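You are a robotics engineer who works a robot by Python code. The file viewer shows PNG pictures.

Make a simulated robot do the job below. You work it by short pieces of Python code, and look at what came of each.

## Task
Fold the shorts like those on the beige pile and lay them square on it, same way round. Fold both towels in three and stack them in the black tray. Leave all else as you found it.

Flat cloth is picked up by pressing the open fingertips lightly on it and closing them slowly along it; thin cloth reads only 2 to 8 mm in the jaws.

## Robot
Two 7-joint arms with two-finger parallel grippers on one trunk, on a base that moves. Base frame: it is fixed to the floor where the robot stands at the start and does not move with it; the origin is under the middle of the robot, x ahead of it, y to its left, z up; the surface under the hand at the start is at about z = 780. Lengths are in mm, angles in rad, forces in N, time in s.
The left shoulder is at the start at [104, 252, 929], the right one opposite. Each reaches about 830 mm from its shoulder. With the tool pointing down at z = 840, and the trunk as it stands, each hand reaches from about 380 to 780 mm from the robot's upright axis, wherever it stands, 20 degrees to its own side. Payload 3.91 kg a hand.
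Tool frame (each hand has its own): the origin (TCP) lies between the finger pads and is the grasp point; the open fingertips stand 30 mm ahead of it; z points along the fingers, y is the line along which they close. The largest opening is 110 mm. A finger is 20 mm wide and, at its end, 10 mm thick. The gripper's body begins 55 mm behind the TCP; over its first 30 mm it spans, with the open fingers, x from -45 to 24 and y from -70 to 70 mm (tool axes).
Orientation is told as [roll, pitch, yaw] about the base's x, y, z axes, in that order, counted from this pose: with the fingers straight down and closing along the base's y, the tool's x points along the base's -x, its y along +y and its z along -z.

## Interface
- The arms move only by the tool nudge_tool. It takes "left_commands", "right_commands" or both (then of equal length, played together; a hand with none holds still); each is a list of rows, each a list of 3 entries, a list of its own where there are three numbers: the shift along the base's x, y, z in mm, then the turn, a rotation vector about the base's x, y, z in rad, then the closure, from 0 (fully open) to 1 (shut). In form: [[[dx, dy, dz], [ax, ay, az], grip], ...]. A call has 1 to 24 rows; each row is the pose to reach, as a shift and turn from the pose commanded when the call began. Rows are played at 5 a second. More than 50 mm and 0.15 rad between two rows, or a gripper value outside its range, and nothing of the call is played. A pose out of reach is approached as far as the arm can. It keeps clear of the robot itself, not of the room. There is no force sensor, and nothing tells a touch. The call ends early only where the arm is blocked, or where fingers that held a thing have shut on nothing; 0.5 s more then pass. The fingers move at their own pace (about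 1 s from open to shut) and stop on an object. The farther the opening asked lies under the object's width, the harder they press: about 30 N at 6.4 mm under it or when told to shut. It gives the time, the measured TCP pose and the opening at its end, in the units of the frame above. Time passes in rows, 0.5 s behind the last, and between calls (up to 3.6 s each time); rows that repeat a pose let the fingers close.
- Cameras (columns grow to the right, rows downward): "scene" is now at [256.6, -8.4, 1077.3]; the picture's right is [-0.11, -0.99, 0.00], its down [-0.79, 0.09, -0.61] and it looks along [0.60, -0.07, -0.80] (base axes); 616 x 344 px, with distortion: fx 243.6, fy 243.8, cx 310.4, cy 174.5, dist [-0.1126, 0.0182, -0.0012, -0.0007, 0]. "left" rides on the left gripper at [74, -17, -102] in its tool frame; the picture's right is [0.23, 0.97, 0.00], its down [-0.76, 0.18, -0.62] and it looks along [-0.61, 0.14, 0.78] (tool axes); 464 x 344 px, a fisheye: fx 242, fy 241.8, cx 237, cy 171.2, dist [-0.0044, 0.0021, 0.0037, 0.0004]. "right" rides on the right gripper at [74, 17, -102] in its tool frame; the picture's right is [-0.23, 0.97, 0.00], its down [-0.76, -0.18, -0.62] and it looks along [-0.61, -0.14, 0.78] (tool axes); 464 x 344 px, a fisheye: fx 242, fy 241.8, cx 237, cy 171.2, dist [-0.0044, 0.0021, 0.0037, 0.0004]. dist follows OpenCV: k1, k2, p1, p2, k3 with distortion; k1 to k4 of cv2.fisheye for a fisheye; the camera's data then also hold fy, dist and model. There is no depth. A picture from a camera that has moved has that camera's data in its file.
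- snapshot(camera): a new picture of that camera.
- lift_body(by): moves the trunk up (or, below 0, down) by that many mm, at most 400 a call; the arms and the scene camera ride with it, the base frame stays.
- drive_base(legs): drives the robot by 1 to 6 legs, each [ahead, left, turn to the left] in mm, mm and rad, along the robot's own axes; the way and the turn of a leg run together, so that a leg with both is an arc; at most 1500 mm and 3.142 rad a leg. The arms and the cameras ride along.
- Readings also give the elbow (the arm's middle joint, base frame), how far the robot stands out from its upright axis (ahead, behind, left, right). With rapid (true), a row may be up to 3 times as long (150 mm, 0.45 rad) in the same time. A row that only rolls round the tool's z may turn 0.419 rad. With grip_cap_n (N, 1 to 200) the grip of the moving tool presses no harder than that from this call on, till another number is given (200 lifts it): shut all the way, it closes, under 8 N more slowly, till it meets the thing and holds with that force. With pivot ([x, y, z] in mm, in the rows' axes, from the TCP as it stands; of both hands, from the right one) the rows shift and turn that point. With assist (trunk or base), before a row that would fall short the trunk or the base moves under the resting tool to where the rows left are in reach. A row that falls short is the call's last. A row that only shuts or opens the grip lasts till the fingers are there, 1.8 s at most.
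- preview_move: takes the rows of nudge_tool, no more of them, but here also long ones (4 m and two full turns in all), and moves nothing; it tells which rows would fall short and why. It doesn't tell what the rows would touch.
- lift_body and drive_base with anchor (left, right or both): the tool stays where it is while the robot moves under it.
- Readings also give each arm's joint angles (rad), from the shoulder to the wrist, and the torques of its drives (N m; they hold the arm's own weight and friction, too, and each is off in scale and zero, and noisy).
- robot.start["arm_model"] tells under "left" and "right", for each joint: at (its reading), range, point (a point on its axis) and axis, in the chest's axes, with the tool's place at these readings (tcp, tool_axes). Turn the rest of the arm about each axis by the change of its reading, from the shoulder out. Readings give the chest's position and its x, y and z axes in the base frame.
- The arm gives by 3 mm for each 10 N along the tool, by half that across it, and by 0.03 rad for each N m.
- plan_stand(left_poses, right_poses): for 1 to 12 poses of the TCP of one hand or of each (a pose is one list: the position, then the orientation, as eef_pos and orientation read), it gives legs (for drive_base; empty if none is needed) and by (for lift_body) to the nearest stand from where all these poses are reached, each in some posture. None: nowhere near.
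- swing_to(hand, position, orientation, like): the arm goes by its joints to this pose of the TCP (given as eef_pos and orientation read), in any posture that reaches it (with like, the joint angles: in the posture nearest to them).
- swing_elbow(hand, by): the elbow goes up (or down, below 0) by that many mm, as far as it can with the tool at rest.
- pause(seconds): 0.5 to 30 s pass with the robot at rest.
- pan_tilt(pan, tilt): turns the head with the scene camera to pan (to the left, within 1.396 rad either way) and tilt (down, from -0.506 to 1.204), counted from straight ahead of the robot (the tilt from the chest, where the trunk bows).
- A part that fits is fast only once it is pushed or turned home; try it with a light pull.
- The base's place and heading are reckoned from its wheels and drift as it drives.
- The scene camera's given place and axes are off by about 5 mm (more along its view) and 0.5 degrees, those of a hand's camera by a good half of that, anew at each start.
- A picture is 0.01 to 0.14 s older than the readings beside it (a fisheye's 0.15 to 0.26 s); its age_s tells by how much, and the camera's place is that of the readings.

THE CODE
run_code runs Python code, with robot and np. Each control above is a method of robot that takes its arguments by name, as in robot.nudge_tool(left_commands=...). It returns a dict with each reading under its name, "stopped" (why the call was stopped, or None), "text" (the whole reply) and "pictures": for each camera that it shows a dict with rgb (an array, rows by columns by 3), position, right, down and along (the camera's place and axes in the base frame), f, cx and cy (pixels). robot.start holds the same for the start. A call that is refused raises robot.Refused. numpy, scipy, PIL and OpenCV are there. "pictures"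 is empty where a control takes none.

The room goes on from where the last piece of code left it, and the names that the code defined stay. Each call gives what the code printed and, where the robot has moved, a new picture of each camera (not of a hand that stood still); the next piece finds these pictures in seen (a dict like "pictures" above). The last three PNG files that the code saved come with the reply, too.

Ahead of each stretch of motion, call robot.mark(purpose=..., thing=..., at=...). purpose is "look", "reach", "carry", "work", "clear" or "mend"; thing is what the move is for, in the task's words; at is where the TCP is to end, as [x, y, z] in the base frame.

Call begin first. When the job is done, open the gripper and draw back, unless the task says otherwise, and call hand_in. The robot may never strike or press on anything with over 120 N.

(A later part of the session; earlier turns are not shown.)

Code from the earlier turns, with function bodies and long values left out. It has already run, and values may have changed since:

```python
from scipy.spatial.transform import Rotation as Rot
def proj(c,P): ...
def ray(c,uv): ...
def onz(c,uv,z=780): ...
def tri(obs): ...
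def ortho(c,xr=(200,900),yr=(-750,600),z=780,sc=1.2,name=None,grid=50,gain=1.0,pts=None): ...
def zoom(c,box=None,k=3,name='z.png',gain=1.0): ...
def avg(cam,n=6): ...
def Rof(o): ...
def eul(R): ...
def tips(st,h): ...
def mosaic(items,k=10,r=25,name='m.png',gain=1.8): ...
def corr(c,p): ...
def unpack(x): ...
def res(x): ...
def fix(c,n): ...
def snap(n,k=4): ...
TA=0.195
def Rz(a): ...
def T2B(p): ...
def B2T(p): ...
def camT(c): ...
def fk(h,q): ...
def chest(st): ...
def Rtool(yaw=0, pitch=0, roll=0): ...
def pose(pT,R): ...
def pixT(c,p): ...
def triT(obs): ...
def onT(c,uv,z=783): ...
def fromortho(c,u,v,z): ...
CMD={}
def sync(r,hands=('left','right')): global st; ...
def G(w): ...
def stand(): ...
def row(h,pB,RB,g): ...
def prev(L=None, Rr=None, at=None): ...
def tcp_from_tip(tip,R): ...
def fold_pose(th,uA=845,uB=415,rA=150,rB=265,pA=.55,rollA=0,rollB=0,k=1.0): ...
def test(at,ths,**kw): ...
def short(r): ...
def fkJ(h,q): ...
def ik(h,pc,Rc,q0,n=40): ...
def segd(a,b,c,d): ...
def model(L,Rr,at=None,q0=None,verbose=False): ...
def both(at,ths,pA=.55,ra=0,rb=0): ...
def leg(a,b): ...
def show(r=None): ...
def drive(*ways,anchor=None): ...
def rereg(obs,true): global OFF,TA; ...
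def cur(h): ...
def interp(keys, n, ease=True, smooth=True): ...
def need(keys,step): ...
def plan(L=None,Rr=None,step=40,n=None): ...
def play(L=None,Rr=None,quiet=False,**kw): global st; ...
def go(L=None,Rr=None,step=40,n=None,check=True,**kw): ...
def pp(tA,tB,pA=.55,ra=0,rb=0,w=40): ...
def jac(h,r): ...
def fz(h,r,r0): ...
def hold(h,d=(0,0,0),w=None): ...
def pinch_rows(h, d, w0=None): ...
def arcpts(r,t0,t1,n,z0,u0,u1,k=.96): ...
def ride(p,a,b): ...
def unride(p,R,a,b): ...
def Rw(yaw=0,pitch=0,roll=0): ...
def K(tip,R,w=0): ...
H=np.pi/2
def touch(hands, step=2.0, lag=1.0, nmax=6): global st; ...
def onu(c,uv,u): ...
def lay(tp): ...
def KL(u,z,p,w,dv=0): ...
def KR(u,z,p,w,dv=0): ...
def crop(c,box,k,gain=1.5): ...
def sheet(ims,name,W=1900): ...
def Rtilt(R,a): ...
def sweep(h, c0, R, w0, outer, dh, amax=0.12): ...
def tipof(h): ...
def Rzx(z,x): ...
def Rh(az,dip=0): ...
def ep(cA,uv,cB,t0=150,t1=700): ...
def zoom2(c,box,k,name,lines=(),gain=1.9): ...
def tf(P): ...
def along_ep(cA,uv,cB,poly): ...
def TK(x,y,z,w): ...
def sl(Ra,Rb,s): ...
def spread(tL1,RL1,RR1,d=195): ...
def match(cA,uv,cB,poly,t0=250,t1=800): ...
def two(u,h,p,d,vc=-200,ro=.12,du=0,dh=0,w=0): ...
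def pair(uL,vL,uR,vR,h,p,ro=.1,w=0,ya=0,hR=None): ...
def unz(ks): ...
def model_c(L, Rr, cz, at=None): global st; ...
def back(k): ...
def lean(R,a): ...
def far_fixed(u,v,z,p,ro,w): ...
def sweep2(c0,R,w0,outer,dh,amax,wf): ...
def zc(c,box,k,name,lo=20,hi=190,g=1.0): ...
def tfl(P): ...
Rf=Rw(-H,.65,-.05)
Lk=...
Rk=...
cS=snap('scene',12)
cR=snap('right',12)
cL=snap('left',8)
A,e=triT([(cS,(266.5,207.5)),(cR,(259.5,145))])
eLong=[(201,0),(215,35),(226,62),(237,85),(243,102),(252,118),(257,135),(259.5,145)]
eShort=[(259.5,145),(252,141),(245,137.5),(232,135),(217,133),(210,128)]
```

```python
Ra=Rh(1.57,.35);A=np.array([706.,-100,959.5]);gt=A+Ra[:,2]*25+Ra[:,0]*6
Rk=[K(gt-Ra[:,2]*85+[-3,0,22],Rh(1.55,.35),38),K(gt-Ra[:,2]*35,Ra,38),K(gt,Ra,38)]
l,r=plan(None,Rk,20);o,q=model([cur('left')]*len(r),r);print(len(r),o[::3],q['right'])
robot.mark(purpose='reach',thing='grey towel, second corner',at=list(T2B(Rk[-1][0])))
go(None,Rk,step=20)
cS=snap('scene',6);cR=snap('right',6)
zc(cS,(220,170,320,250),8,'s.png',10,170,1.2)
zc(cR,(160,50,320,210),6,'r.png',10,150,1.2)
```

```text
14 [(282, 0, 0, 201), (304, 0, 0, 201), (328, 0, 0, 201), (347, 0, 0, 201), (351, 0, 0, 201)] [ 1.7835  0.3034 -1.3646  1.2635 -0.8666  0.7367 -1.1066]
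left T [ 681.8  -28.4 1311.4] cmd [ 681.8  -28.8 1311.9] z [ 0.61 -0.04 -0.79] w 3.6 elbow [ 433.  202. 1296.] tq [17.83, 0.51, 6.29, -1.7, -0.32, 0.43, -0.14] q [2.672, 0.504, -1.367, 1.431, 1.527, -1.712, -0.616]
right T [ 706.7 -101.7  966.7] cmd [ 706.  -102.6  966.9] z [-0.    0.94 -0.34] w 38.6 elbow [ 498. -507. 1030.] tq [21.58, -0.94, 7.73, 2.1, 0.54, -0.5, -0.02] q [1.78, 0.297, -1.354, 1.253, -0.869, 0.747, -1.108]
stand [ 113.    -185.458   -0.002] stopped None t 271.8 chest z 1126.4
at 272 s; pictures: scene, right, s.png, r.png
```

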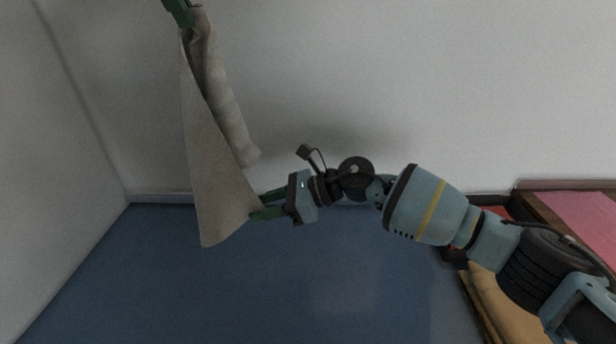

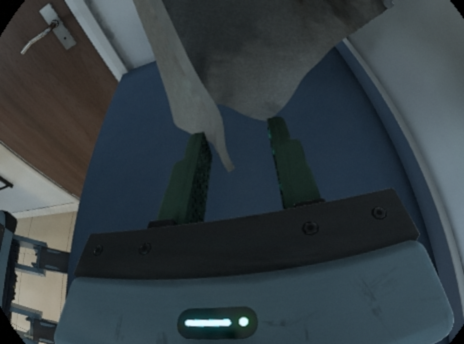

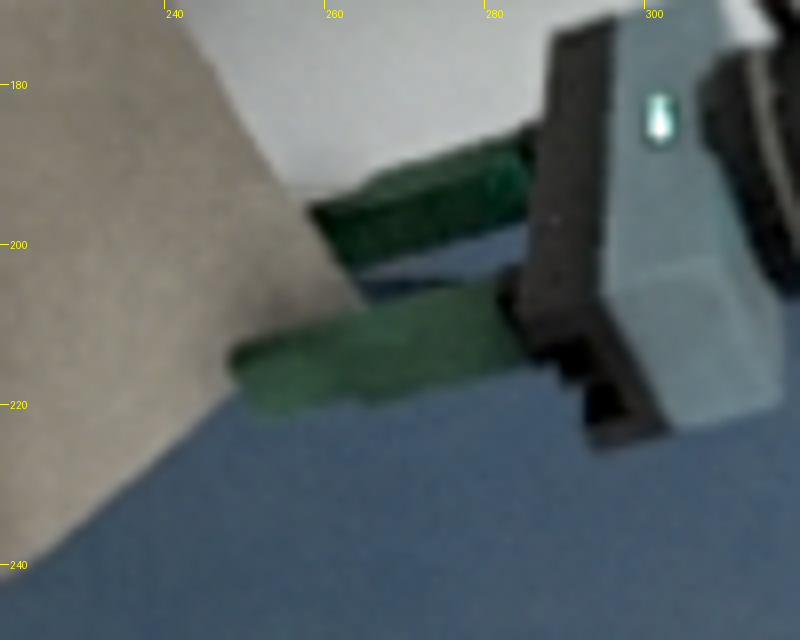

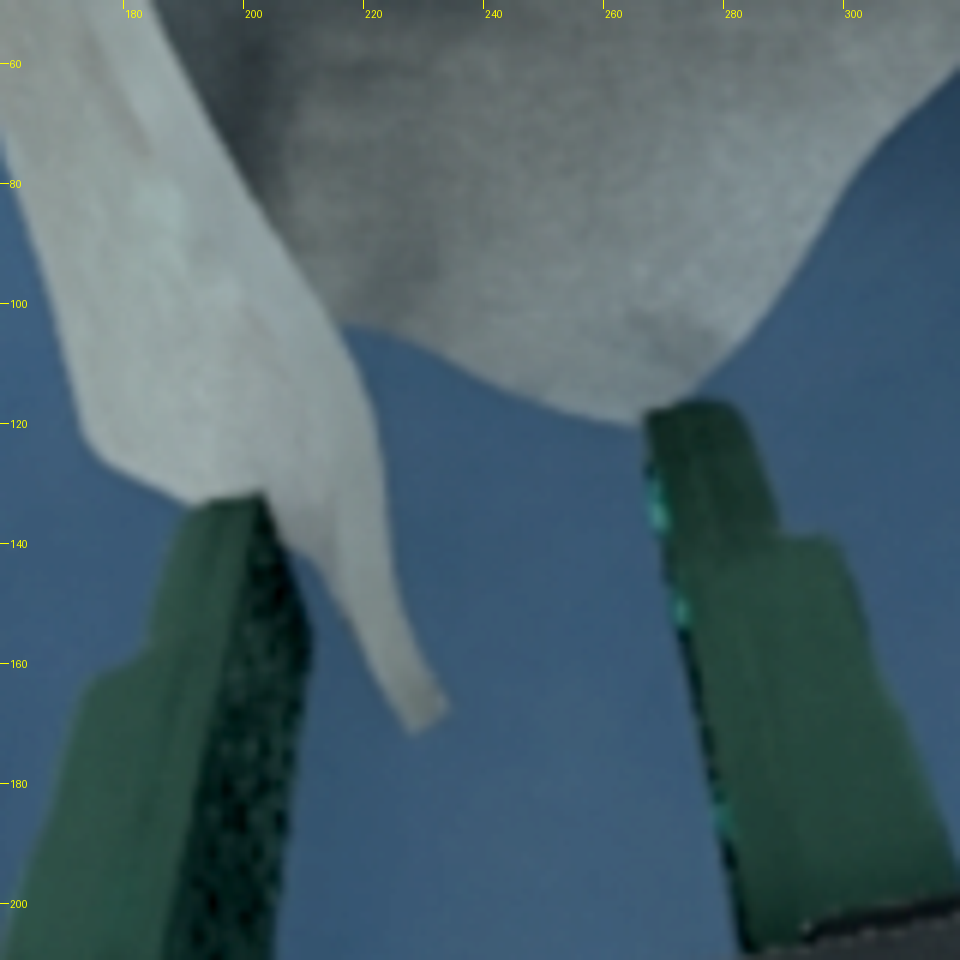

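```python
g2=gt+[-5,2,0]
rows=[K(gt+[-2,1,0],Ra,26),K(g2,Ra,12),K(g2,Ra,0),K(g2,Ra,0)]
robot.mark(purpose='work',thing='grey towel: pinch the second corner',at=list(T2B(rows[-1][0])))
play(None,rows)
def Lo(yaw,p,ro): return Rw(yaw,p,ro)
def test(ks,at,step=60):
    l,r=plan(*unz(ks),step) if False else unz(ks)
    o,q=model(l,r,at,verbose=True);return o
S0=stand();S2=(45,-185,0.)
tl=ride(tipof('left'),S0,S2);tr=ride(tipof('right'),S0,S2);print(tl,tr)
RrE=Rw(-np.pi,.17,.25)
ks=[(K(tl,Rf),K(tr,Ra)),
    (K((650,-70,1275),Lo(-.7,.68,-.15)),K((600,-190,975),sl(Ra,RrE,.25))),
    (K((690,-150,1225),Lo(.25,.72,-.25)),K((535,-300,1000),sl(Ra,RrE,.5))),
    (K((730,-270,1150),Lo(1.2,.78,-.35)),K((455,-365,1035),sl(Ra,RrE,.75))),
    (K((760,-370,1075),Lo(2.0,.85,-.45)),K((415,-375,1075),RrE)),
    (K((770,-370,1010),Lo(2.0,.85,-.45)),K((400,-370,1010),RrE)),
    (K((770,-260,905),Lo(2.05,.8,-.3)),K((400,-260,905),Rw(-np.pi,.15,.1))),
    (K((770,-150,795),Lo(2.1,.7,-.2)),K((400,-150,795),Rw(-np.pi,.1,0)))]
for k in ks: print(round(np.linalg.norm((k[0][0]+30*k[0][1][:,2])-(k[1][0]+30*k[1][1][:,2]))),end=' ')
print();test(ks,S2)
```

```text
left T [ 681.8  -28.4 1311.4] cmd [ 681.8  -28.8 1311.9] z [ 0.61 -0.04 -0.79] w 3.6 elbow [ 432.  202. 1296.] tq [18.46, 0.28, 6.05, -1.57, -0.35, 0.39, -0.17] q [2.672, 0.506, -1.367, 1.431, 1.527, -1.712, -0.616]
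right T [701.7 -99.5 966.8] cmd [ 701.  -100.6  966.9] z [-0.    0.94 -0.34] w 3.9 elbow [ 498. -509. 1030.] tq [21.29, -0.63, 8.07, 1.9, 0.61, -0.36, -0.08] q [1.78, 0.304, -1.363, 1.278, -0.878, 0.73, -1.093]
stand [ 113.    -185.458   -0.002] stopped None t 277.8 chest z 1126.4
[ 631.7467  -28.5889 1288.    ] [632.836  -71.0455 956.5638]
334 327 312 313 345 370 370 370 
(349, 0, 0, 202) L [[364.0, 202.0, 1296.0], [499.0, -20.0, 1463.0]] R [[430.0, -510.0, 1031.0], [633.0, -278.0, 1032.0]] [ 2.67  0.5  -1.37  1.43  1.53 -1.71 -0.62] [ 1.78  0.31 -1.37  1.29 -0.88  0.72 -1.08]
(343, 0, 0, 185) L [[379.0, 185.0, 1286.0], [512.0, -44.0, 1444.0]] R [[388.0, -630.0, 1121.0], [559.0, -375.0, 1087.0]] [ 2.62  0.45 -1.35  1.42  1.49 -1.62  0.35] [ 2.1   0.7  -1.7   1.78 -1.05  0.5  -0.36]
(321, 0, 0, 138) L [[411.0, 138.0, 1257.0], [545.0, -109.0, 1385.0]] R [[303.0, -701.0, 1198.0], [473.0, -448.0, 1151.0]] [ 2.49  0.3  -1.36  1.36  1.35 -1.46  1.43] [ 2.54  0.99 -2.02  2.15 -1.26  0.59  0.31]
(295, 0, 0, 67) L [[437.0, 44.0, 1206.0], [575.0, -216.0, 1297.0]] R [[234.0, -730.0, 1223.0], [394.0, -466.0, 1221.0]] [ 2.32  0.02 -1.37  1.16  1.1  -1.28  2.53] [ 2.89  1.15 -2.09  2.37 -1.24  0.96  0.81]
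(243, 78, 0, 67) L [[418.0, -69.0, 1074.0], [626.0, -260.0, 1199.0]] R [[249.0, -708.0, 1259.0], [378.0, -429.0, 1285.0]] [ 1.84 -0.37 -0.59  0.82  0.13 -1.26  2.97] [ 2.94  1.03 -1.91  2.32 -1.05  1.31  1.25]
(251, 79, 0, 67) L [[410.0, -69.0, 1037.0], [634.0, -260.0, 1131.0]] R [[257.0, -713.0, 1241.0], [363.0, -424.0, 1220.0]] [ 1.72 -0.37 -0.6   0.8   0.05 -1.15  2.97] [ 2.85  1.06 -2.    2.47 -1.24  1.18  1.36]
(187, 0, 0, 67) L [[391.0, -25.0, 950.0], [612.0, -215.0, 1051.0]] R [[389.0, -551.0, 1272.0], [367.0, -282.0, 1122.0]] [ 1.45 -0.23 -0.64  1.12  0.06 -1.23  2.91] [ 2.63  0.43 -2.08  2.38 -1.57  0.98  1.88]
(155, 0, 0, 67) L [[370.0, 42.0, 901.0], [628.0, -117.0, 960.0]] R [[438.0, -393.0, 1194.0], [378.0, -150.0, 1014.0]] [ 1.29 -0.02 -0.61  1.17  0.17 -1.17  2.78] [ 2.35 -0.05 -2.13  1.98 -1.62  0.98  2.  ]
at 278 s; pictures: scene, right
```

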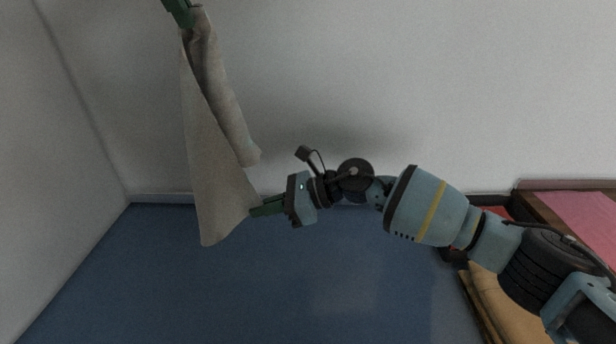

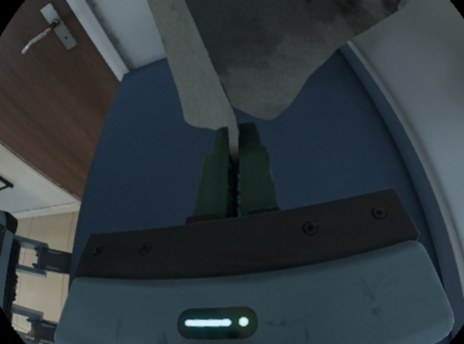

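```python
def lean_to(yaw,az,a):
    # upright tool at this yaw, fingers leaning by a toward azimuth az
    return Rot.from_rotvec(a*np.array([np.sin(az),-np.cos(az),0])).as_matrix()@Rw(yaw,0,0)
print(lean_to(-H,0,.65)[:,2],Rw(-H,.65,0)[:,2])
e_=np.array([.545,.839,0]);n_=np.array([.839,-.545,0])
Rs=np.array([475,-300,1068.]);Ls=Rs+340*e_
RrS=lean_to(-2.15,1.0,.35)
def tp(k): return k[0]+30*k[1][:,2]
for yawE in (1.8,2.0,2.15):
    ks=[(K((695,-22,1262),lean_to(-1.57+(yawE+1.57)*.25,0,.65)),K((655,-160,975),sl(Ra,RrS,.25))),
        (K((683,-15,1208),lean_to(-1.57+(yawE+1.57)*.5,.1,.62)),K((585,-240,1005),sl(Ra,RrS,.5))),
        (K((670,-14,1140),lean_to(-1.57+(yawE+1.57)*.75,.2,.58)),K((520,-288,1040),sl(Ra,RrS,.75))),
        (K(Ls,lean_to(yawE,.25,.55)),K(Rs,RrS))]
    ks2=[(K(Ls+10*n_+[0,0,-45],lean_to(yawE,.2,.55)),K(Rs+10*n_+[0,0,-45],RrS)),
         (K(Ls+120*n_+8*e_+[0,0,-150],lean_to(yawE-.1,0,.58)),K(Rs+120*n_-8*e_+[0,0,-155],lean_to(-2.15,1,.25))),
         (K(Ls+232*n_+8*e_+[0,0,-255],lean_to(yawE-.2,-.15,.6)),K(Rs+232*n_-8*e_+[0,0,-268],lean_to(-2.15,1,.15)))]
    print(yawE,[round(np.linalg.norm(tp(a)-tp(b))) for a,b in ks+ks2])
    l,r=plan(*unz(ks+ks2),60);o,q=model(l,r);print(len(l),o[::4],o[-1],q['left'].round(2))
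    l,r=plan(*unz(ks),60);o,q=model(l,r);print(q['left'].round(2),q['right'].round(2),short(prev(l[::-3][::-1],r[::-3][::-1])))
print(tp(ks2[-1][0]),tp(ks2[-1][1]))
```

```text
[ 0.6052  0.     -0.7961] [ 0.6052  0.     -0.7961]
1.8 [321, 318, 328, 340, 340, 356, 356]
29 [(348, 0, 0, 202), (344, 0, 0, 209), (347, 0, 0, 221), (357, 0, 0, 233), (359, 0, 0, 240), (377, 5, 0, 233), (360, 0, 0, 175), (347, 0, 0, 84)] (347, 0, 0, 84) [ 1.74  0.14 -1.33  0.97  0.8  -1.07  2.51]
[ 2.15  0.62 -1.23  1.97  1.21 -1.89  2.97] [ 2.83  0.83 -1.79  2.34 -1.12  1.18  0.47] l:row 7 (row 7: joint 7 at its end (1 is at the shoulder)
2.0 [321, 318, 328, 340, 340, 356, 356]
30 [(348, 0, 0, 202), (344, 0, 0, 209), (348, 0, 0, 219), (358, 0, 0, 231), (358, 0, 0, 238), (373, 44, 0, 218), (366, 0, 0, 169), (350, 0, 0, 93)] (347, 0, 0, 71) [ 1.62  0.09 -1.06  0.97  0.6  -1.16  2.59]
[ 1.96  0.54 -0.99  1.97  1.05 -1.98  2.97] [ 2.82  0.83 -1.78  2.34 -1.12  1.18  0.47] l:row 7, 8 (row 7: joint 7 at its end (1 is at the shoulder)
2.15 [321, 318, 328, 340, 340, 356, 356]
31 [(348, 0, 0, 202), (345, 0, 0, 208), (348, 0, 0, 218), (360, 0, 0, 230), (356, 0, 0, 237), (373, 39, 0, 220), (371, 0, 0, 166), (354, 0, 0, 102)] (347, 0, 0, 67) [ 1.57  0.06 -0.94  0.97  0.51 -1.2   2.68]
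[ 1.87  0.48 -0.88  1.98  0.95 -1.98  2.97] [ 2.82  0.83 -1.78  2.34 -1.12  1.18  0.47] l:row 7, 8 (row 7: joint 7 at its end (1 is at the shoulder)
[ 859.308 -134.468  813.   ] [ 665.288 -433.152  800.   ]
at 278 s; pictures: scene
```

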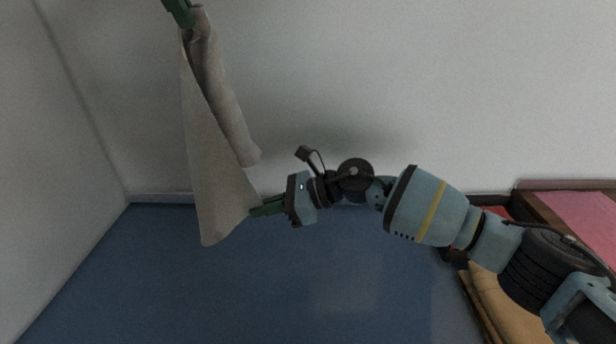

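```python
yawE=1.45
ks=[(K((695,-22,1262),lean_to(-1.57+(yawE+1.57)*.25,0,.65)),K((660,-150,975),sl(Ra,RrS,.25))),
    (K((685,-15,1210),lean_to(-1.57+(yawE+1.57)*.5,.05,.63)),K((592,-232,1005),sl(Ra,RrS,.5))),
    (K((675,-16,1142),lean_to(-1.57+(yawE+1.57)*.75,.1,.62)),K((525,-285,1040),sl(Ra,RrS,.75))),
    (K(Rs+345*e_,lean_to(yawE,.15,.6)),K(Rs,RrS))]
l,r=plan(*unz(ks),44);o,q=model(l,r);print(len(l),o[::4],q['left'].round(2),max(np.linalg.norm(tp(a)-tp(b)) for a,b in zip(l,r)))
print(max(Rot.from_matrix(a[1]@b[1].T).magnitude() for a,b in zip(l[1:],l[:-1])))
robot.mark(purpose='work',thing='grey towel: spread it by its long edge',at=list(T2B(ks[-1][1][0])))
r=go(*unz(ks),step=44)
```

```text
26 [(348, 0, 0, 202), (339, 0, 0, 208), (328, 0, 0, 218), (319, 0, 0, 233), (321, 0, 0, 244), (325, 0, 0, 251), (322, 0, 0, 258)] [ 2.31  0.7  -1.44  2.02  1.27 -1.68  2.72] 345.1631464249912
0.14240049583844808
left T [ 646.1  -12.1 1093. ] cmd [ 646.3  -13.1 1092.8] z [ 0.56  0.09 -0.82] w 3.7 elbow [ 447.  260. 1190.] tq [18.35, 0.67, 7.63, -1.32, -0.34, 0.03, -0.03] q [2.327, 0.709, -1.454, 2.023, 1.271, -1.669, 2.721]
right T [ 469.9 -308.  1096.2] cmd [ 469.4 -308.7 1096.2] z [ 0.19  0.29 -0.94] w 3.6 elbow [ 387. -667. 1249.] tq [12.11, -2.08, 6.26, -4.2, -0.05, -0.27, -0.09] q [2.648, 0.846, -1.592, 2.339, -1.18, 1.293, 0.524]
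stand [ 113.    -185.458   -0.002] stopped None t 284.2 chest z 1126.5
at 284 s; pictures: scene, right, left
```

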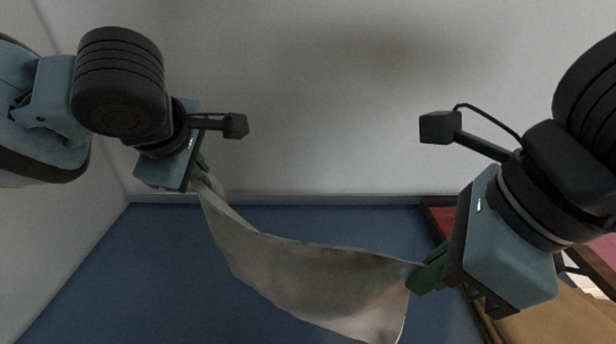

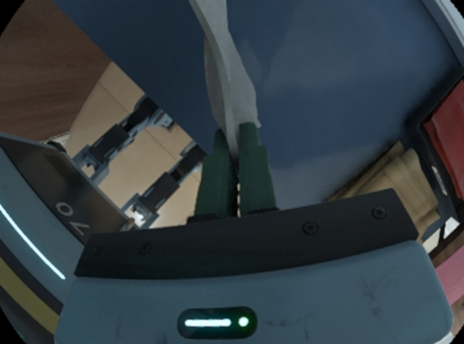

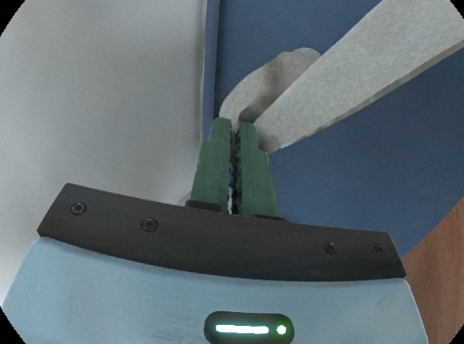

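```python
st=robot.pan_tilt(pan=0,tilt=.95)
cS=snap('scene',10);cR=snap('right',8);cL=snap('left',8)
zc(cS,(150,40,450,300),3,'s.png',10,170,1.3)
zc(cR,(150,0,330,180),5,'r.png',10,150,1.2)
zc(cL,(170,0,464,220),3,'l.png',10,190,1.2)
```

```text
at 290 s; pictures: scene, s.png, r.png, l.png
```

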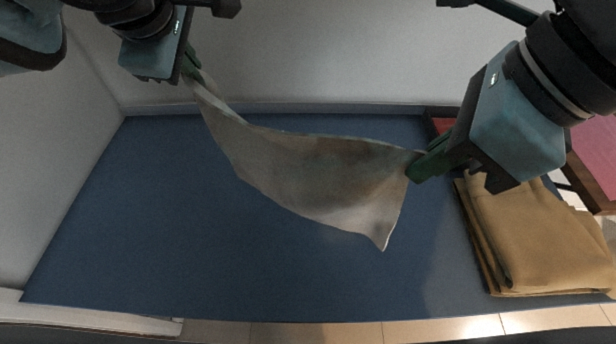

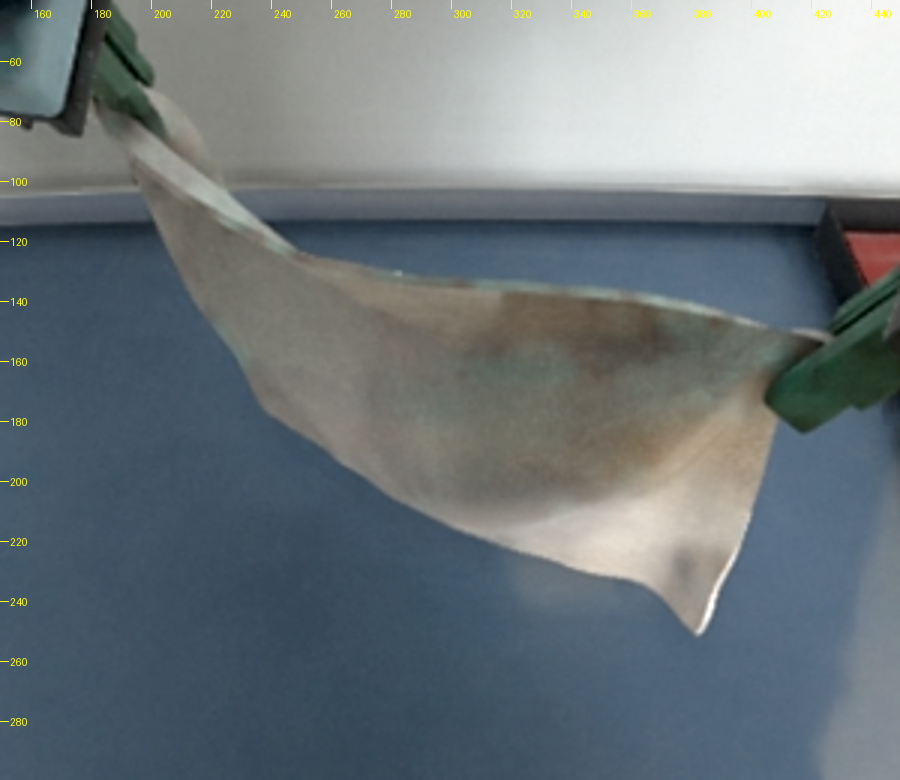

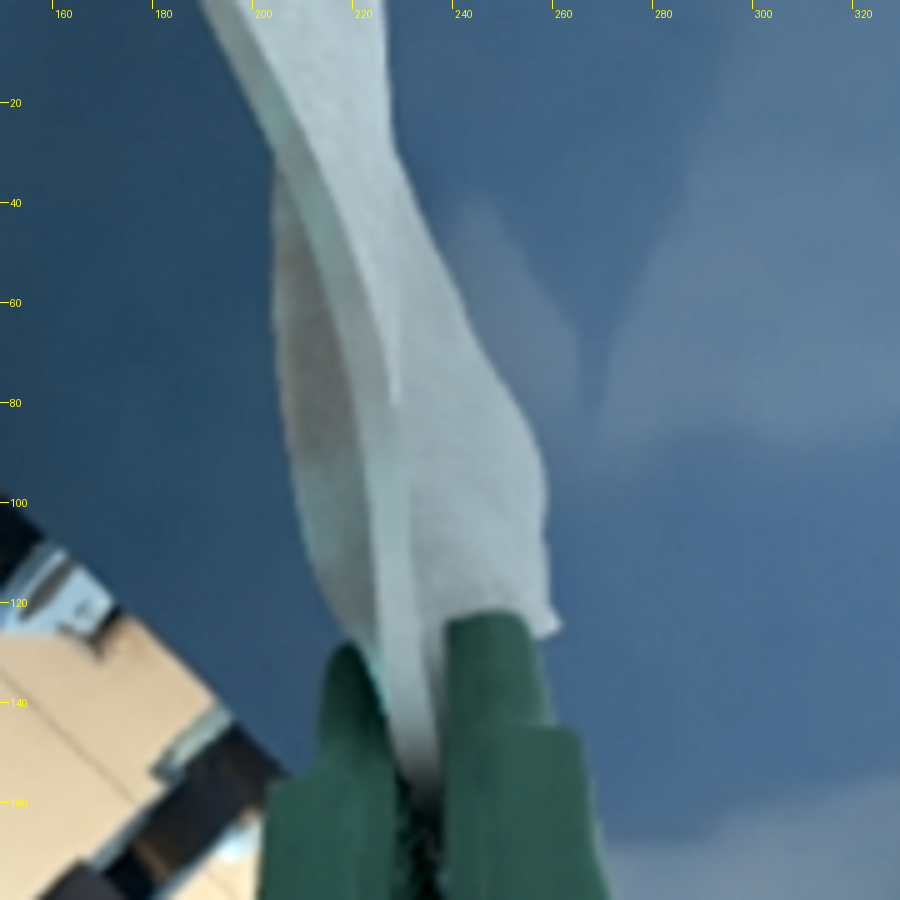

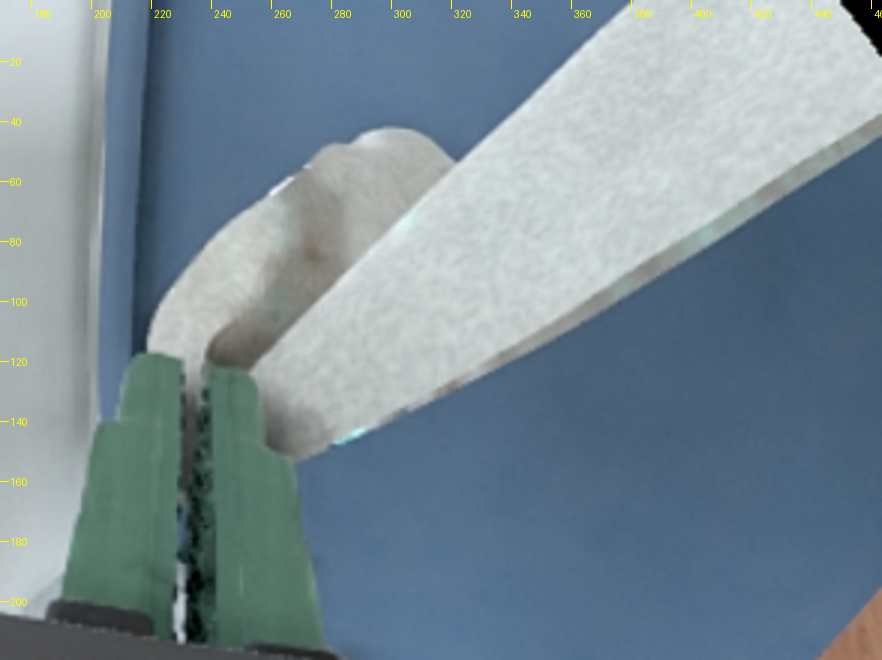

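```python
print('a2',triT([(cS,(383,251)),(cR,(262,125))]))
topL=[(268,152),(285,145),(320,129),(360,108),(400,82),(440,55),(463,38)]
for p in [(195,88),(212,100),(228,111),(248,124),(280,131)]: print(p,match(cS,p,cL,topL,200,600))
topR=[(191,0),(202,20),(214,45),(222,70),(226,100),(228,130)]
for p in [(320,134),(360,138),(385,144),(405,149)]: print(p,match(cS,p,cR,topR,150,500))
print(triT([(cS,(236,174)),(cL,(300,43))]))
print(B2T(cS['position']))
```

```text
a2 (array([ 470.9, -333.1,  807.3]), [[0.1, 0.0], [-0.0, -0.1]])
(195, 88) (array([ 622.,  -25., 1067.]), np.float64(0.4))
(212, 100) (array([ 596.,  -56., 1065.]), np.float64(0.9))
(228, 111) (array([ 578.,  -81., 1059.]), np.float64(1.0))
(248, 124) (array([ 565., -108., 1048.]), np.float64(14.8))
(280, 131) (array([ 571., -148., 1029.]), np.float64(91.7))
(320, 134) (array([ 527., -202., 1066.]), np.float64(16.8))
(360, 138) (array([ 509., -245., 1078.]), np.float64(0.5))
(385, 144) (array([ 496., -269., 1083.]), np.float64(0.2))
(405, 149) (array([ 484., -286., 1089.]), np.float64(0.2))
(array([766.4,  23. , 662.6]), [[4.7, -1.5], [1.4, 6.6]])
[ 322.5294 -188.722  1269.9428]
at 290 s; pictures: none, as the robot has not moved
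```

```python
ks=[(K((663,30,1062),lean_to(1.47,.2,.6)),K((494,-269,1060),lean_to(-2.1,1.0,.33))),
    (K((684,36,1035),lean_to(1.52,.2,.6)),K((524,-268,1028),lean_to(-2.05,1.0,.3))),
    (K((768,-6,945),lean_to(1.7,.1,.62)),K((622,-316,922),lean_to(-2.02,.7,.25))),
    (K((848,-62,850),lean_to(1.85,0,.66)),K((735,-378,803),lean_to(-2.0,.3,.22)))]
l,r=plan(*unz(ks),24);o,q=model(l,r);print(len(l),o[::3],q['left'].round(2),max(np.linalg.norm(tp(a)-tp(b)) for a,b in zip(l,r)))
robot.mark(purpose='work',thing='grey towel: lay it out on the table',at=list(T2B(ks[-1][1][0])))
r=go(*unz(ks),step=24)
cS=snap('scene',6)
ortho(camT(cS),(380,920),(-520,200),783,1.5,'o.png',50,1.4)
```

```text
22 [(318, 0, 0, 268), (320, 0, 0, 287), (324, 0, 0, 284), (330, 1, 0, 264), (333, 1, 0, 237), (333, 0, 0, 210), (332, 0, 0, 182), (330, 0, 0, 159)] [ 1.89  0.37 -1.57  1.26  0.86 -1.09  2.93] 345.0663328393974
left T [830.1 -61.7 873.7] cmd [829.6 -62.  873.7] z [ 0.61  0.   -0.79] w 3.7 elbow [ 497.  156. 1041.] tq [22.93, 1.7, 7.35, 2.54, -0.28, 0.37, 0.03] q [1.812, 0.363, -1.435, 1.257, 0.784, -1.147, 2.859]
right T [ 728.6 -378.8  832.4] cmd [ 728.7 -379.9  832.3] z [ 0.21  0.06 -0.97] w 3.6 elbow [ 478. -593. 1119.] tq [20.1, 0.47, 7.39, -0.9, -0.13, -0.24, -0.03] q [2.108, 0.567, -1.944, 1.459, -1.634, 1.04, -0.209]
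stand [ 113.    -185.458   -0.002] stopped None t 294.5 chest z 1127.2
at 294 s; pictures: scene, right, left, o.png
```

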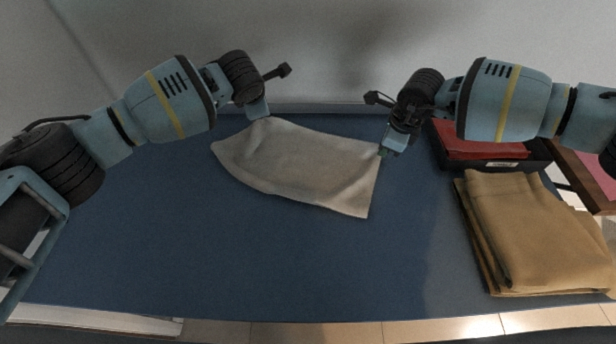

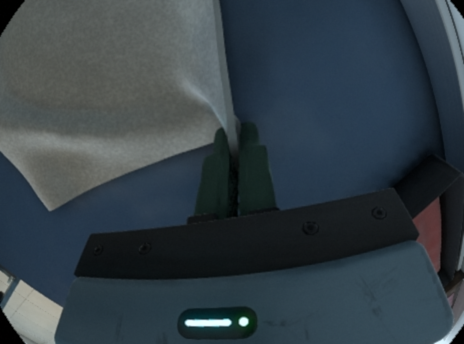

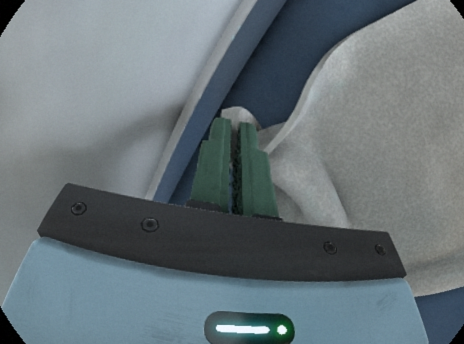

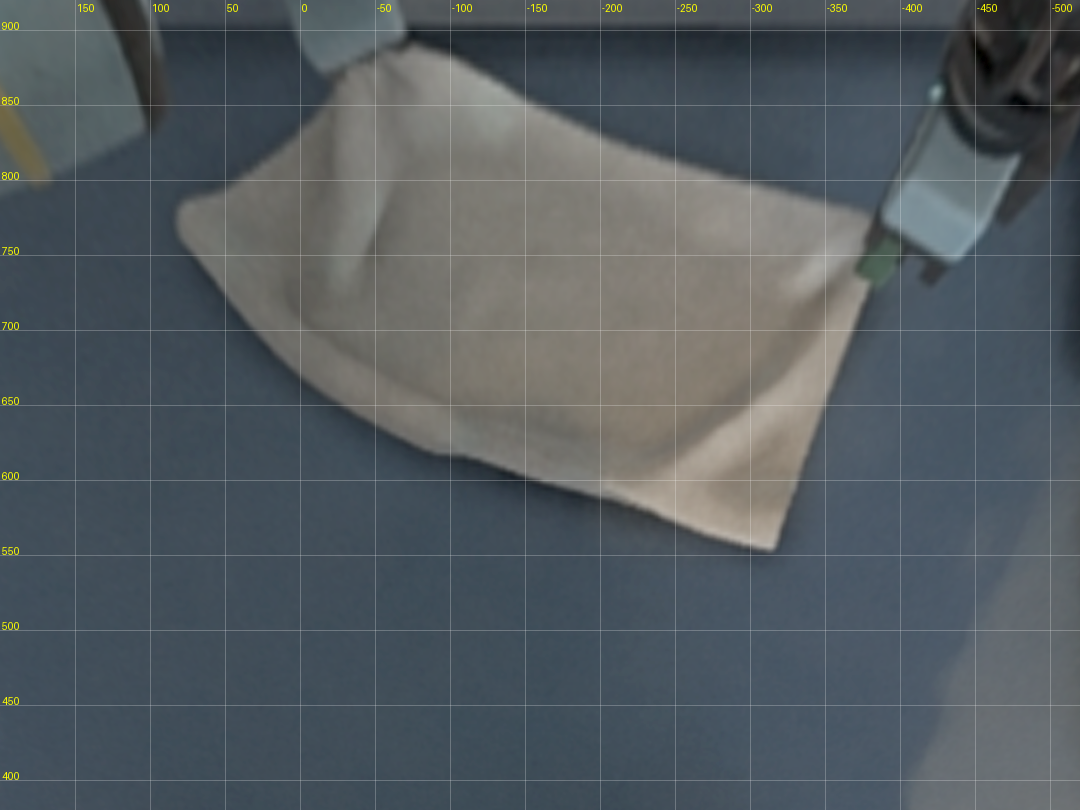

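```python
ya=-.33
RLp=lean_to(ya,ya,.25);RRp=lean_to(ya,ya,.12)
RL0=cur('left')[1];RR0=cur('right')[1];tl=tipof('left');tr=tipof('right')
Lk=[K(tl-RL0[:,2]*45,RL0,34),K((715,-135,905),lean_to(.85,-.1,.45),38),K((612,-262,868),lean_to(0,-.3,.3),38),K((578,-308,826),RLp,38)]
Rk=[K(tr+[8,-4,28],RR0,28),K((748,-382,858),lean_to(-1.25,0,.2),36),K((748,-378,852),lean_to(-.6,-.2,.15),38),K((746,-372,832),RRp,38)]
l,r=plan(Lk,Rk,36);o,q=model(l,r);print(len(l),o[::3],o[-1],q)
print(short(prev(l[::-2][::-1],r[::-2][::-1])))
```

```text
25 [(331, 1, 0, 167), (327, 0, 0, 188), (308, 0, 0, 193), (277, 0, 0, 180), (244, 0, 0, 158), (207, 1, 0, 126), (183, 1, 0, 81), (179, 0, 0, 67), (183, 0, 0, 67)] (183, 0, 0, 67) {'left': array([ 1.9769, -0.0652, -1.7123,  1.5431,  1.2387, -1.3692,  1.3352]), 'right': array([ 2.1458,  0.4476, -1.9242,  1.2915, -1.5237,  1.2371, -1.971 ])}
ok
at 294 s; pictures: scene
```

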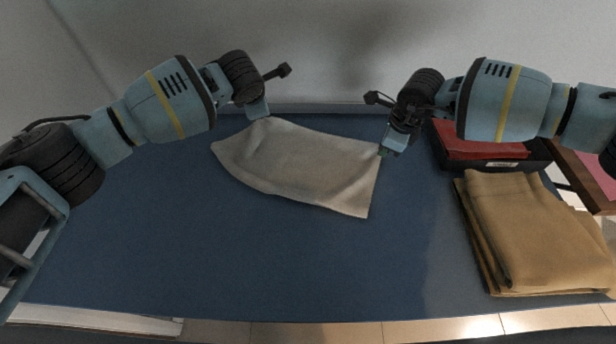

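```python
robot.mark(purpose='clear',thing='grey towel',at=list(T2B(Rk[0][0])))
play([K(tl+[0,0,-6],RL0,22),K(tl+[0,0,0],RL0,34),K(tl-RL0[:,2]*18+[4,-4,4],RL0,36),K(tl-RL0[:,2]*42+[4,-6,8],RL0,36),K(tl-RL0[:,2]*62+[0,-10,10],RL0,36)],
     [K(tr+[2,-1,0],RR0,20),K(tr+[6,-3,4],RR0,28),K(tr+[10,-4,16],RR0,32),K(tr+[12,-4,32],RR0,34),K(tr+[13,-4,44],RR0,36)])
cS=snap('scene',6)
ortho(camT(cS),(380,920),(-520,200),783,1.5,'o.png',50,1.4)
```

```text
left T [791.7 -70.6 932.4] cmd [791.6 -72.  932.7] z [ 0.61  0.   -0.79] w 37.1 elbow [ 490.  169. 1029.] tq [22.56, 0.77, 7.45, 2.9, -0.17, 0.31, -0.08] q [1.749, 0.398, -1.201, 1.489, 0.698, -1.415, 2.841]
right T [ 742.3 -383.5  876. ] cmd [ 741.7 -383.9  876.3] z [ 0.2   0.07 -0.98] w 36.4 elbow [ 478. -593. 1137.] tq [20.86, -0.25, 7.84, -1.07, -0.07, -0.13, -0.01] q [2.166, 0.567, -1.902, 1.417, -1.555, 1.121, -0.288]
stand [ 113.    -185.458   -0.002] stopped None t 296.0 chest z 1127.1
at 296 s; pictures: scene, right, left, o.png
```

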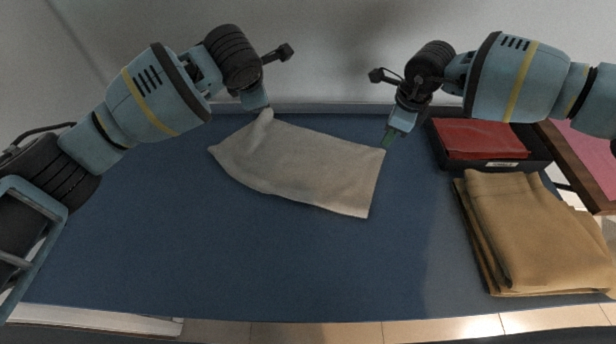

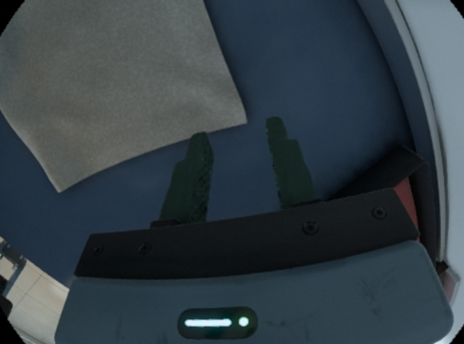

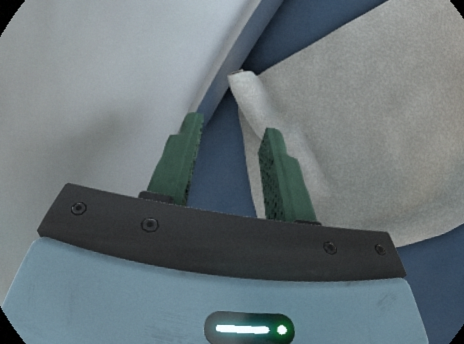

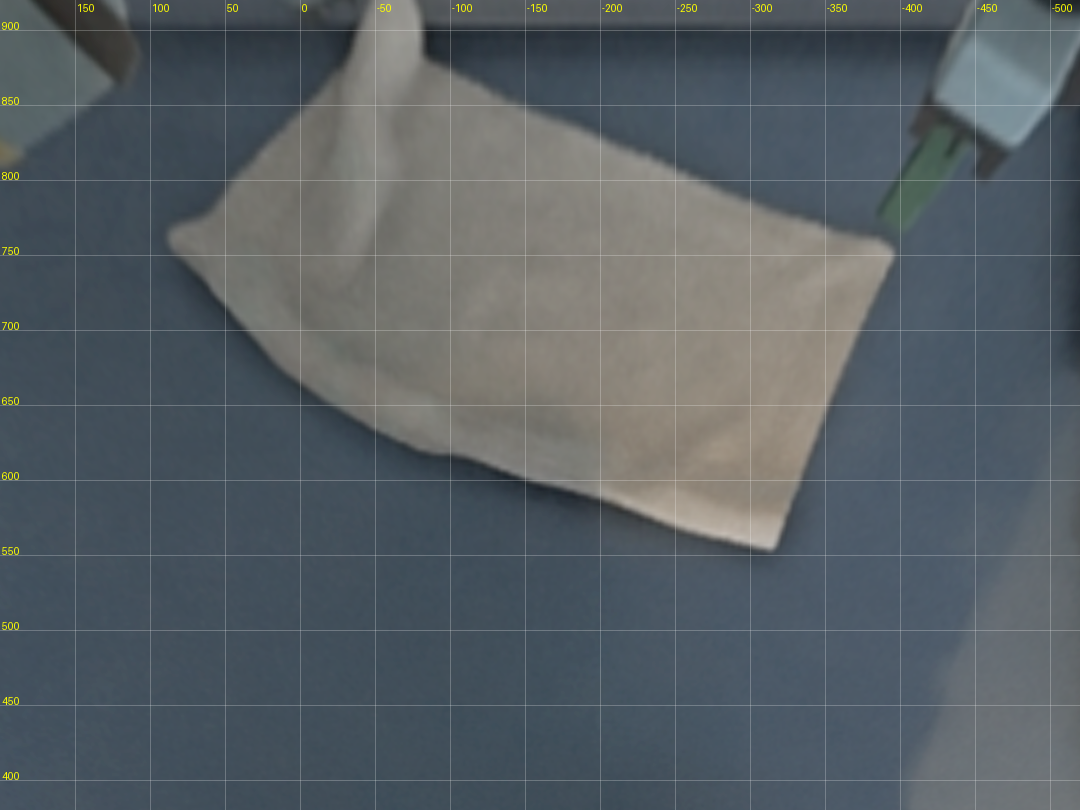

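```python
cS=snap('scene',12);cR=snap('right',12);cL=snap('left',8)
zc(cR,(0,90,180,220),6,'r.png',10,130,1.3)
zc(cS,(195,100,400,230),5,'s.png',10,150,1.2)
ortho(camT(cR),(500,820),(-450,-150),786,3,'o.png',50,1.6)
```

```text
at 296 s; pictures: r.png, s.png, o.png
```

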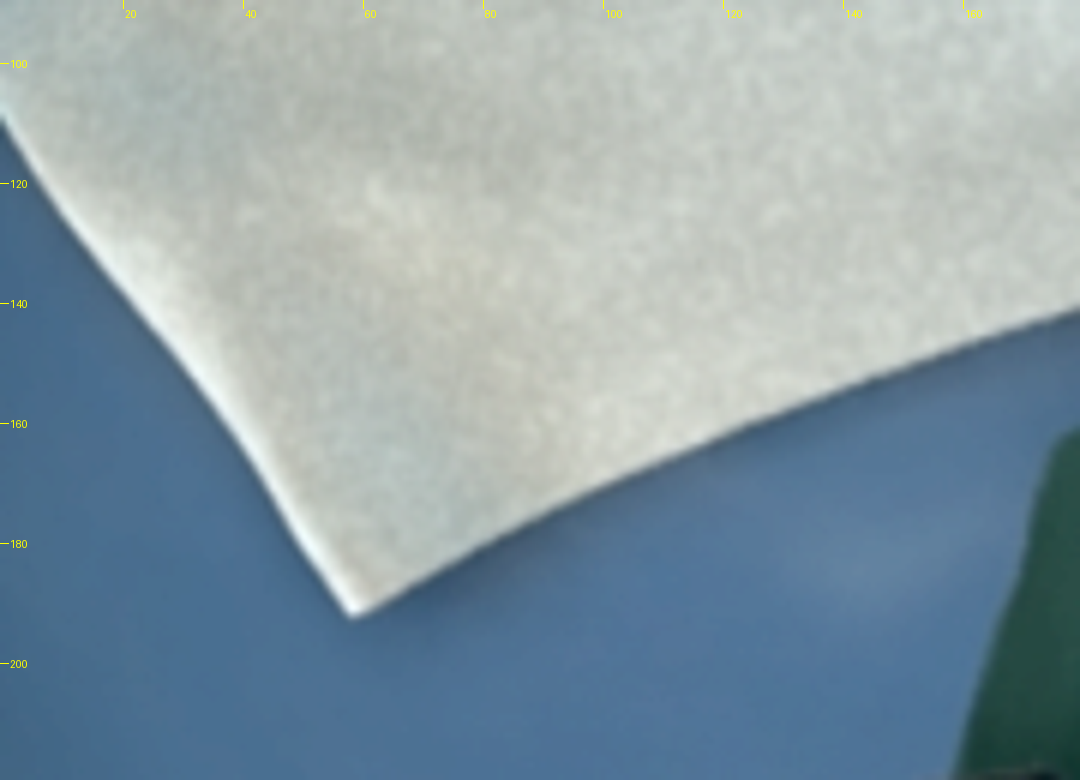

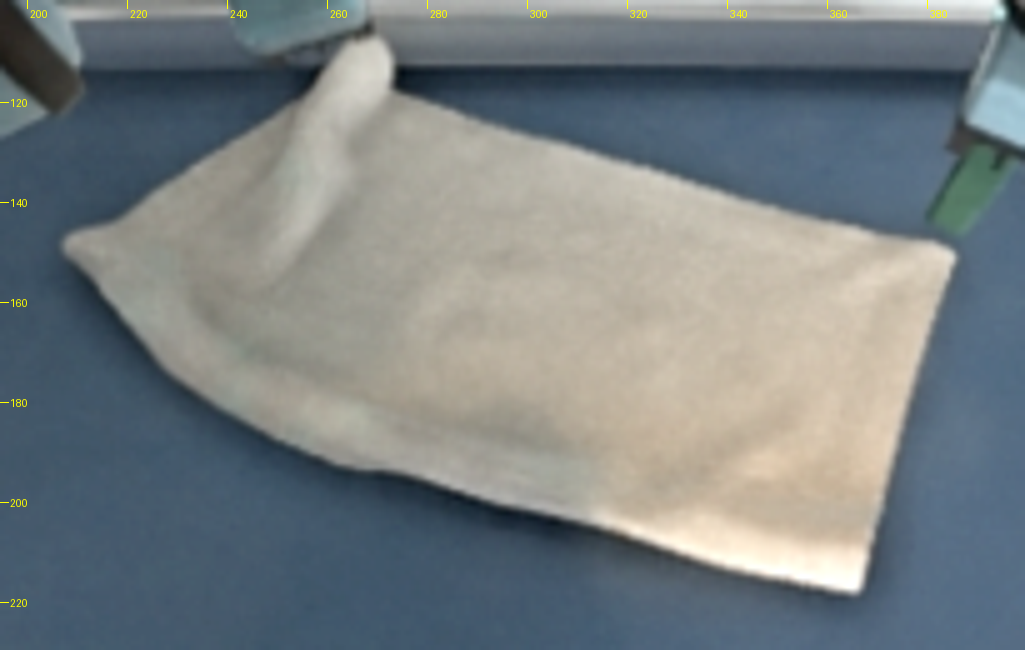

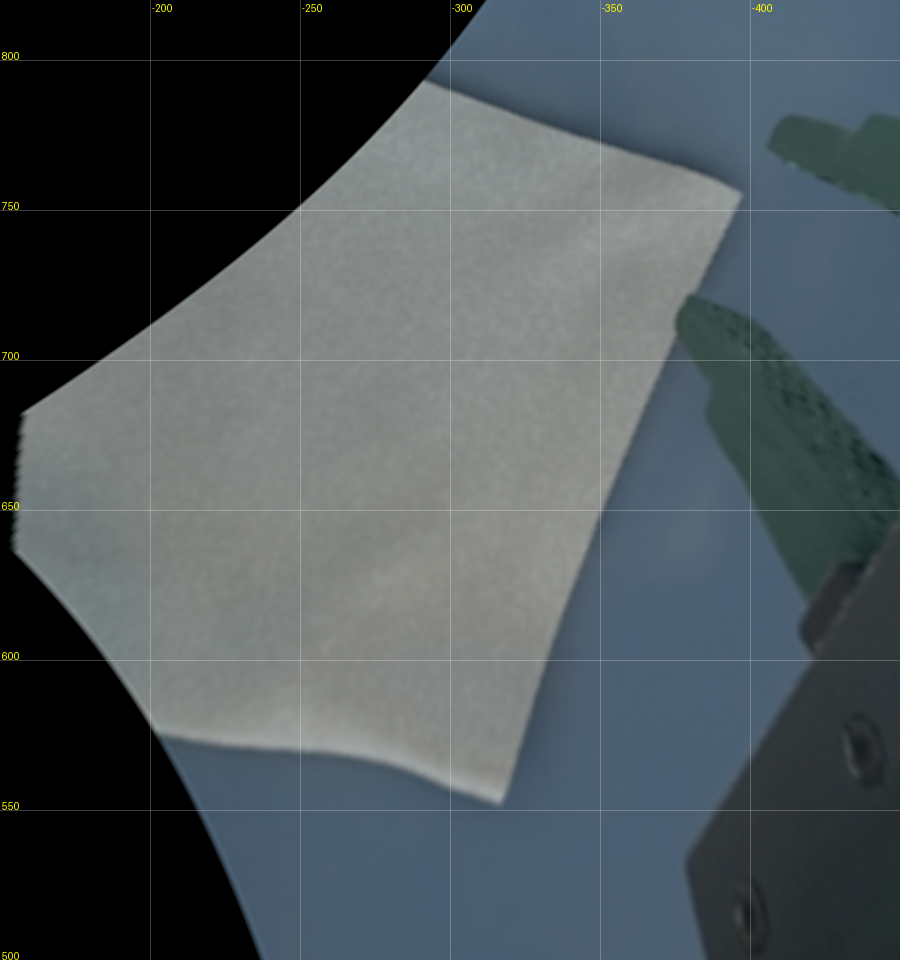

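```python
S0=stand();S1=(120,-320,0.)
ye=np.radians(-23)
ed=np.array([np.cos(ye),np.sin(ye),0]);nb=np.array([-np.sin(ye),np.cos(ye),0])   # along the short edge toward a', and into the body
Ap=np.array([750.,-396,0]);gA=Ap-22*ed+15*nb
RLg=lean_to(ye-np.pi,ye,.22)
preL=K(gA+[-12,5,828],RLg,38);preR=K((592,-455,900),lean_to(-.45,1.3,.3),38)
tl=tipof('left');RL0=cur('left')[1]
pb=tp(back(preL))
yaws=np.linspace(1.85,ye-np.pi,5)
Lk=[K(tl+(pb-tl)*s+[0,0,dz],lean_to(y,az,a),38) for s,dz,y,az,a in zip((.2,.5,.8),(10,20,15),yaws[1:4],(-.05,-.15,-.3),(.5,.38,.28))]+[back(preL)]
Rk=[back(preR)]
l,r=plan(Lk,Rk,n=26);o,q=model(l,r);print(len(l),o[::3],o[-1],q)
print(max(Rot.from_matrix(a[1]@b[1].T).magnitude() for a,b in zip(l[1:],l[:-1])))
o,q2=model([preL,K(gA+[0,0,778],RLg,38),K((600,-135,880),lean_to(-H,-1.2,.3),0)],[preR]*3,S1,q0=q,verbose=True)
```

```text
26 [(317, 0, 0, 170), (305, 0, 0, 168), (285, 0, 0, 155), (257, 0, 0, 142), (224, 0, 0, 117), (194, 0, 0, 98), (171, 1, 0, 75), (159, 0, 0, 67), (154, 0, 0, 67)] (153, 0, 0, 67) {'left': array([ 2.0254,  0.0244, -1.7547,  1.1537,  1.4529, -1.2234, -2.3708]), 'right': array([ 2.2582,  0.8019, -1.8264,  2.0339, -1.4731,  1.1087, -1.4923])}
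0.25857829467901416
(153, 0, 0, -68) L [[524.0, -89.0, 1098.0], [679.0, -350.0, 1043.0]] R [[439.0, -791.0, 1158.0], [575.0, -518.0, 1110.0]] [ 2.03  0.02 -1.75  1.15  1.45 -1.22 -2.37] [ 2.26  0.8  -1.83  2.03 -1.47  1.11 -1.49]
(154, 0, 0, -68) L [[518.0, -111.0, 1068.0], [691.0, -355.0, 993.0]] R [[439.0, -791.0, 1158.0], [575.0, -518.0, 1110.0]] [ 1.93 -0.04 -1.79  1.    1.43 -1.15 -2.44] [ 2.26  0.8  -1.83  2.03 -1.47  1.11 -1.49]
(337, 0, 0, 185) L [[410.0, 185.0, 1110.0], [577.0, -74.0, 1090.0]] R [[439.0, -791.0, 1158.0], [575.0, -518.0, 1110.0]] [ 2.04  0.95 -1.62  2.04  1.55 -1.21 -0.48] [ 2.26  0.8  -1.83  2.03 -1.47  1.11 -1.49]
at 296 s; pictures: none, as the robot has not moved
```

```python
preR=K((575,-505,915),lean_to(-.45,1.3,.35),38)
Rk=[back(preR)]
l,r=plan(Lk,Rk,n=24);o,q=model(l,r);print(min(x[0] for x in o),o[-1])
def play_u(L,Rr,**kw):
    global st
    a={}
    for h,l in(('left',L),('right',Rr)):
        rows=[row(h,T2B(p),Rz(TA)@R,G(w)) for p,R,w in l];pv=np.zeros(3)
        for x in rows:
            v=np.array(x[1]);n=np.linalg.norm(v)
            if n>1e-6:
                v2=v*(1-2*np.pi/n)
                if np.linalg.norm(v2-pv)<np.linalg.norm(v-pv): v=v2
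            x[1]=list(map(float,v));pv=v
        a[h+'_commands']=rows
    r=robot.nudge_tool(**a,**kw);st=r
    for h,l in(('left',L),('right',Rr)):
        p,R,w=l[-1];CMD[h]=[T2B(p),Rz(TA)@R,G(w)]
    if r['stopped'] or 'short' in r['text']: print('!!',r['text'][:1200]);sync(r)
    return r
print(short(prev(l[:12],r[:12])))
robot.mark(purpose='reach',thing='grey towel, far-right corner',at=list(T2B(K(gA+[0,0,778],RLg)[0])))
try:
    res=play_u(l,r,rapid=True)
except robot.Refused as ex:
    print('refused',ex)
    res=play_u(l[:12],r[:12],rapid=True)
    if not res['stopped']: res=play_u(l[12:],r[12:],rapid=True)
show()
```

```text
202 (202, 0, 0, 67)
ok
left T [ 710.3 -231.2  857.2] cmd [ 710.5 -232.5  857.3] z [ 0.2  -0.08 -0.98] w 37.1 elbow [ 517.   46. 1097.] tq [23.17, 0.98, 6.73, 0.29, -0.1, 0.03, -0.03] q [2.016, 0.026, -1.744, 1.152, 1.445, -1.232, -2.377]
right T [ 565.2 -380.6  943.6] cmd [ 564.9 -381.1  943.2] z [ 0.09  0.33 -0.94] w 36.4 elbow [ 382. -702. 1156.] tq [15.01, -1.65, 7.78, -1.0, 0.23, -0.29, 0.01] q [2.288, 1.002, -1.826, 2.122, -1.424, 1.108, -1.618]
stand [ 113.    -185.458   -0.002] stopped None t 301.3 chest z 1127.9
at 301 s; pictures: scene, right, left
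```

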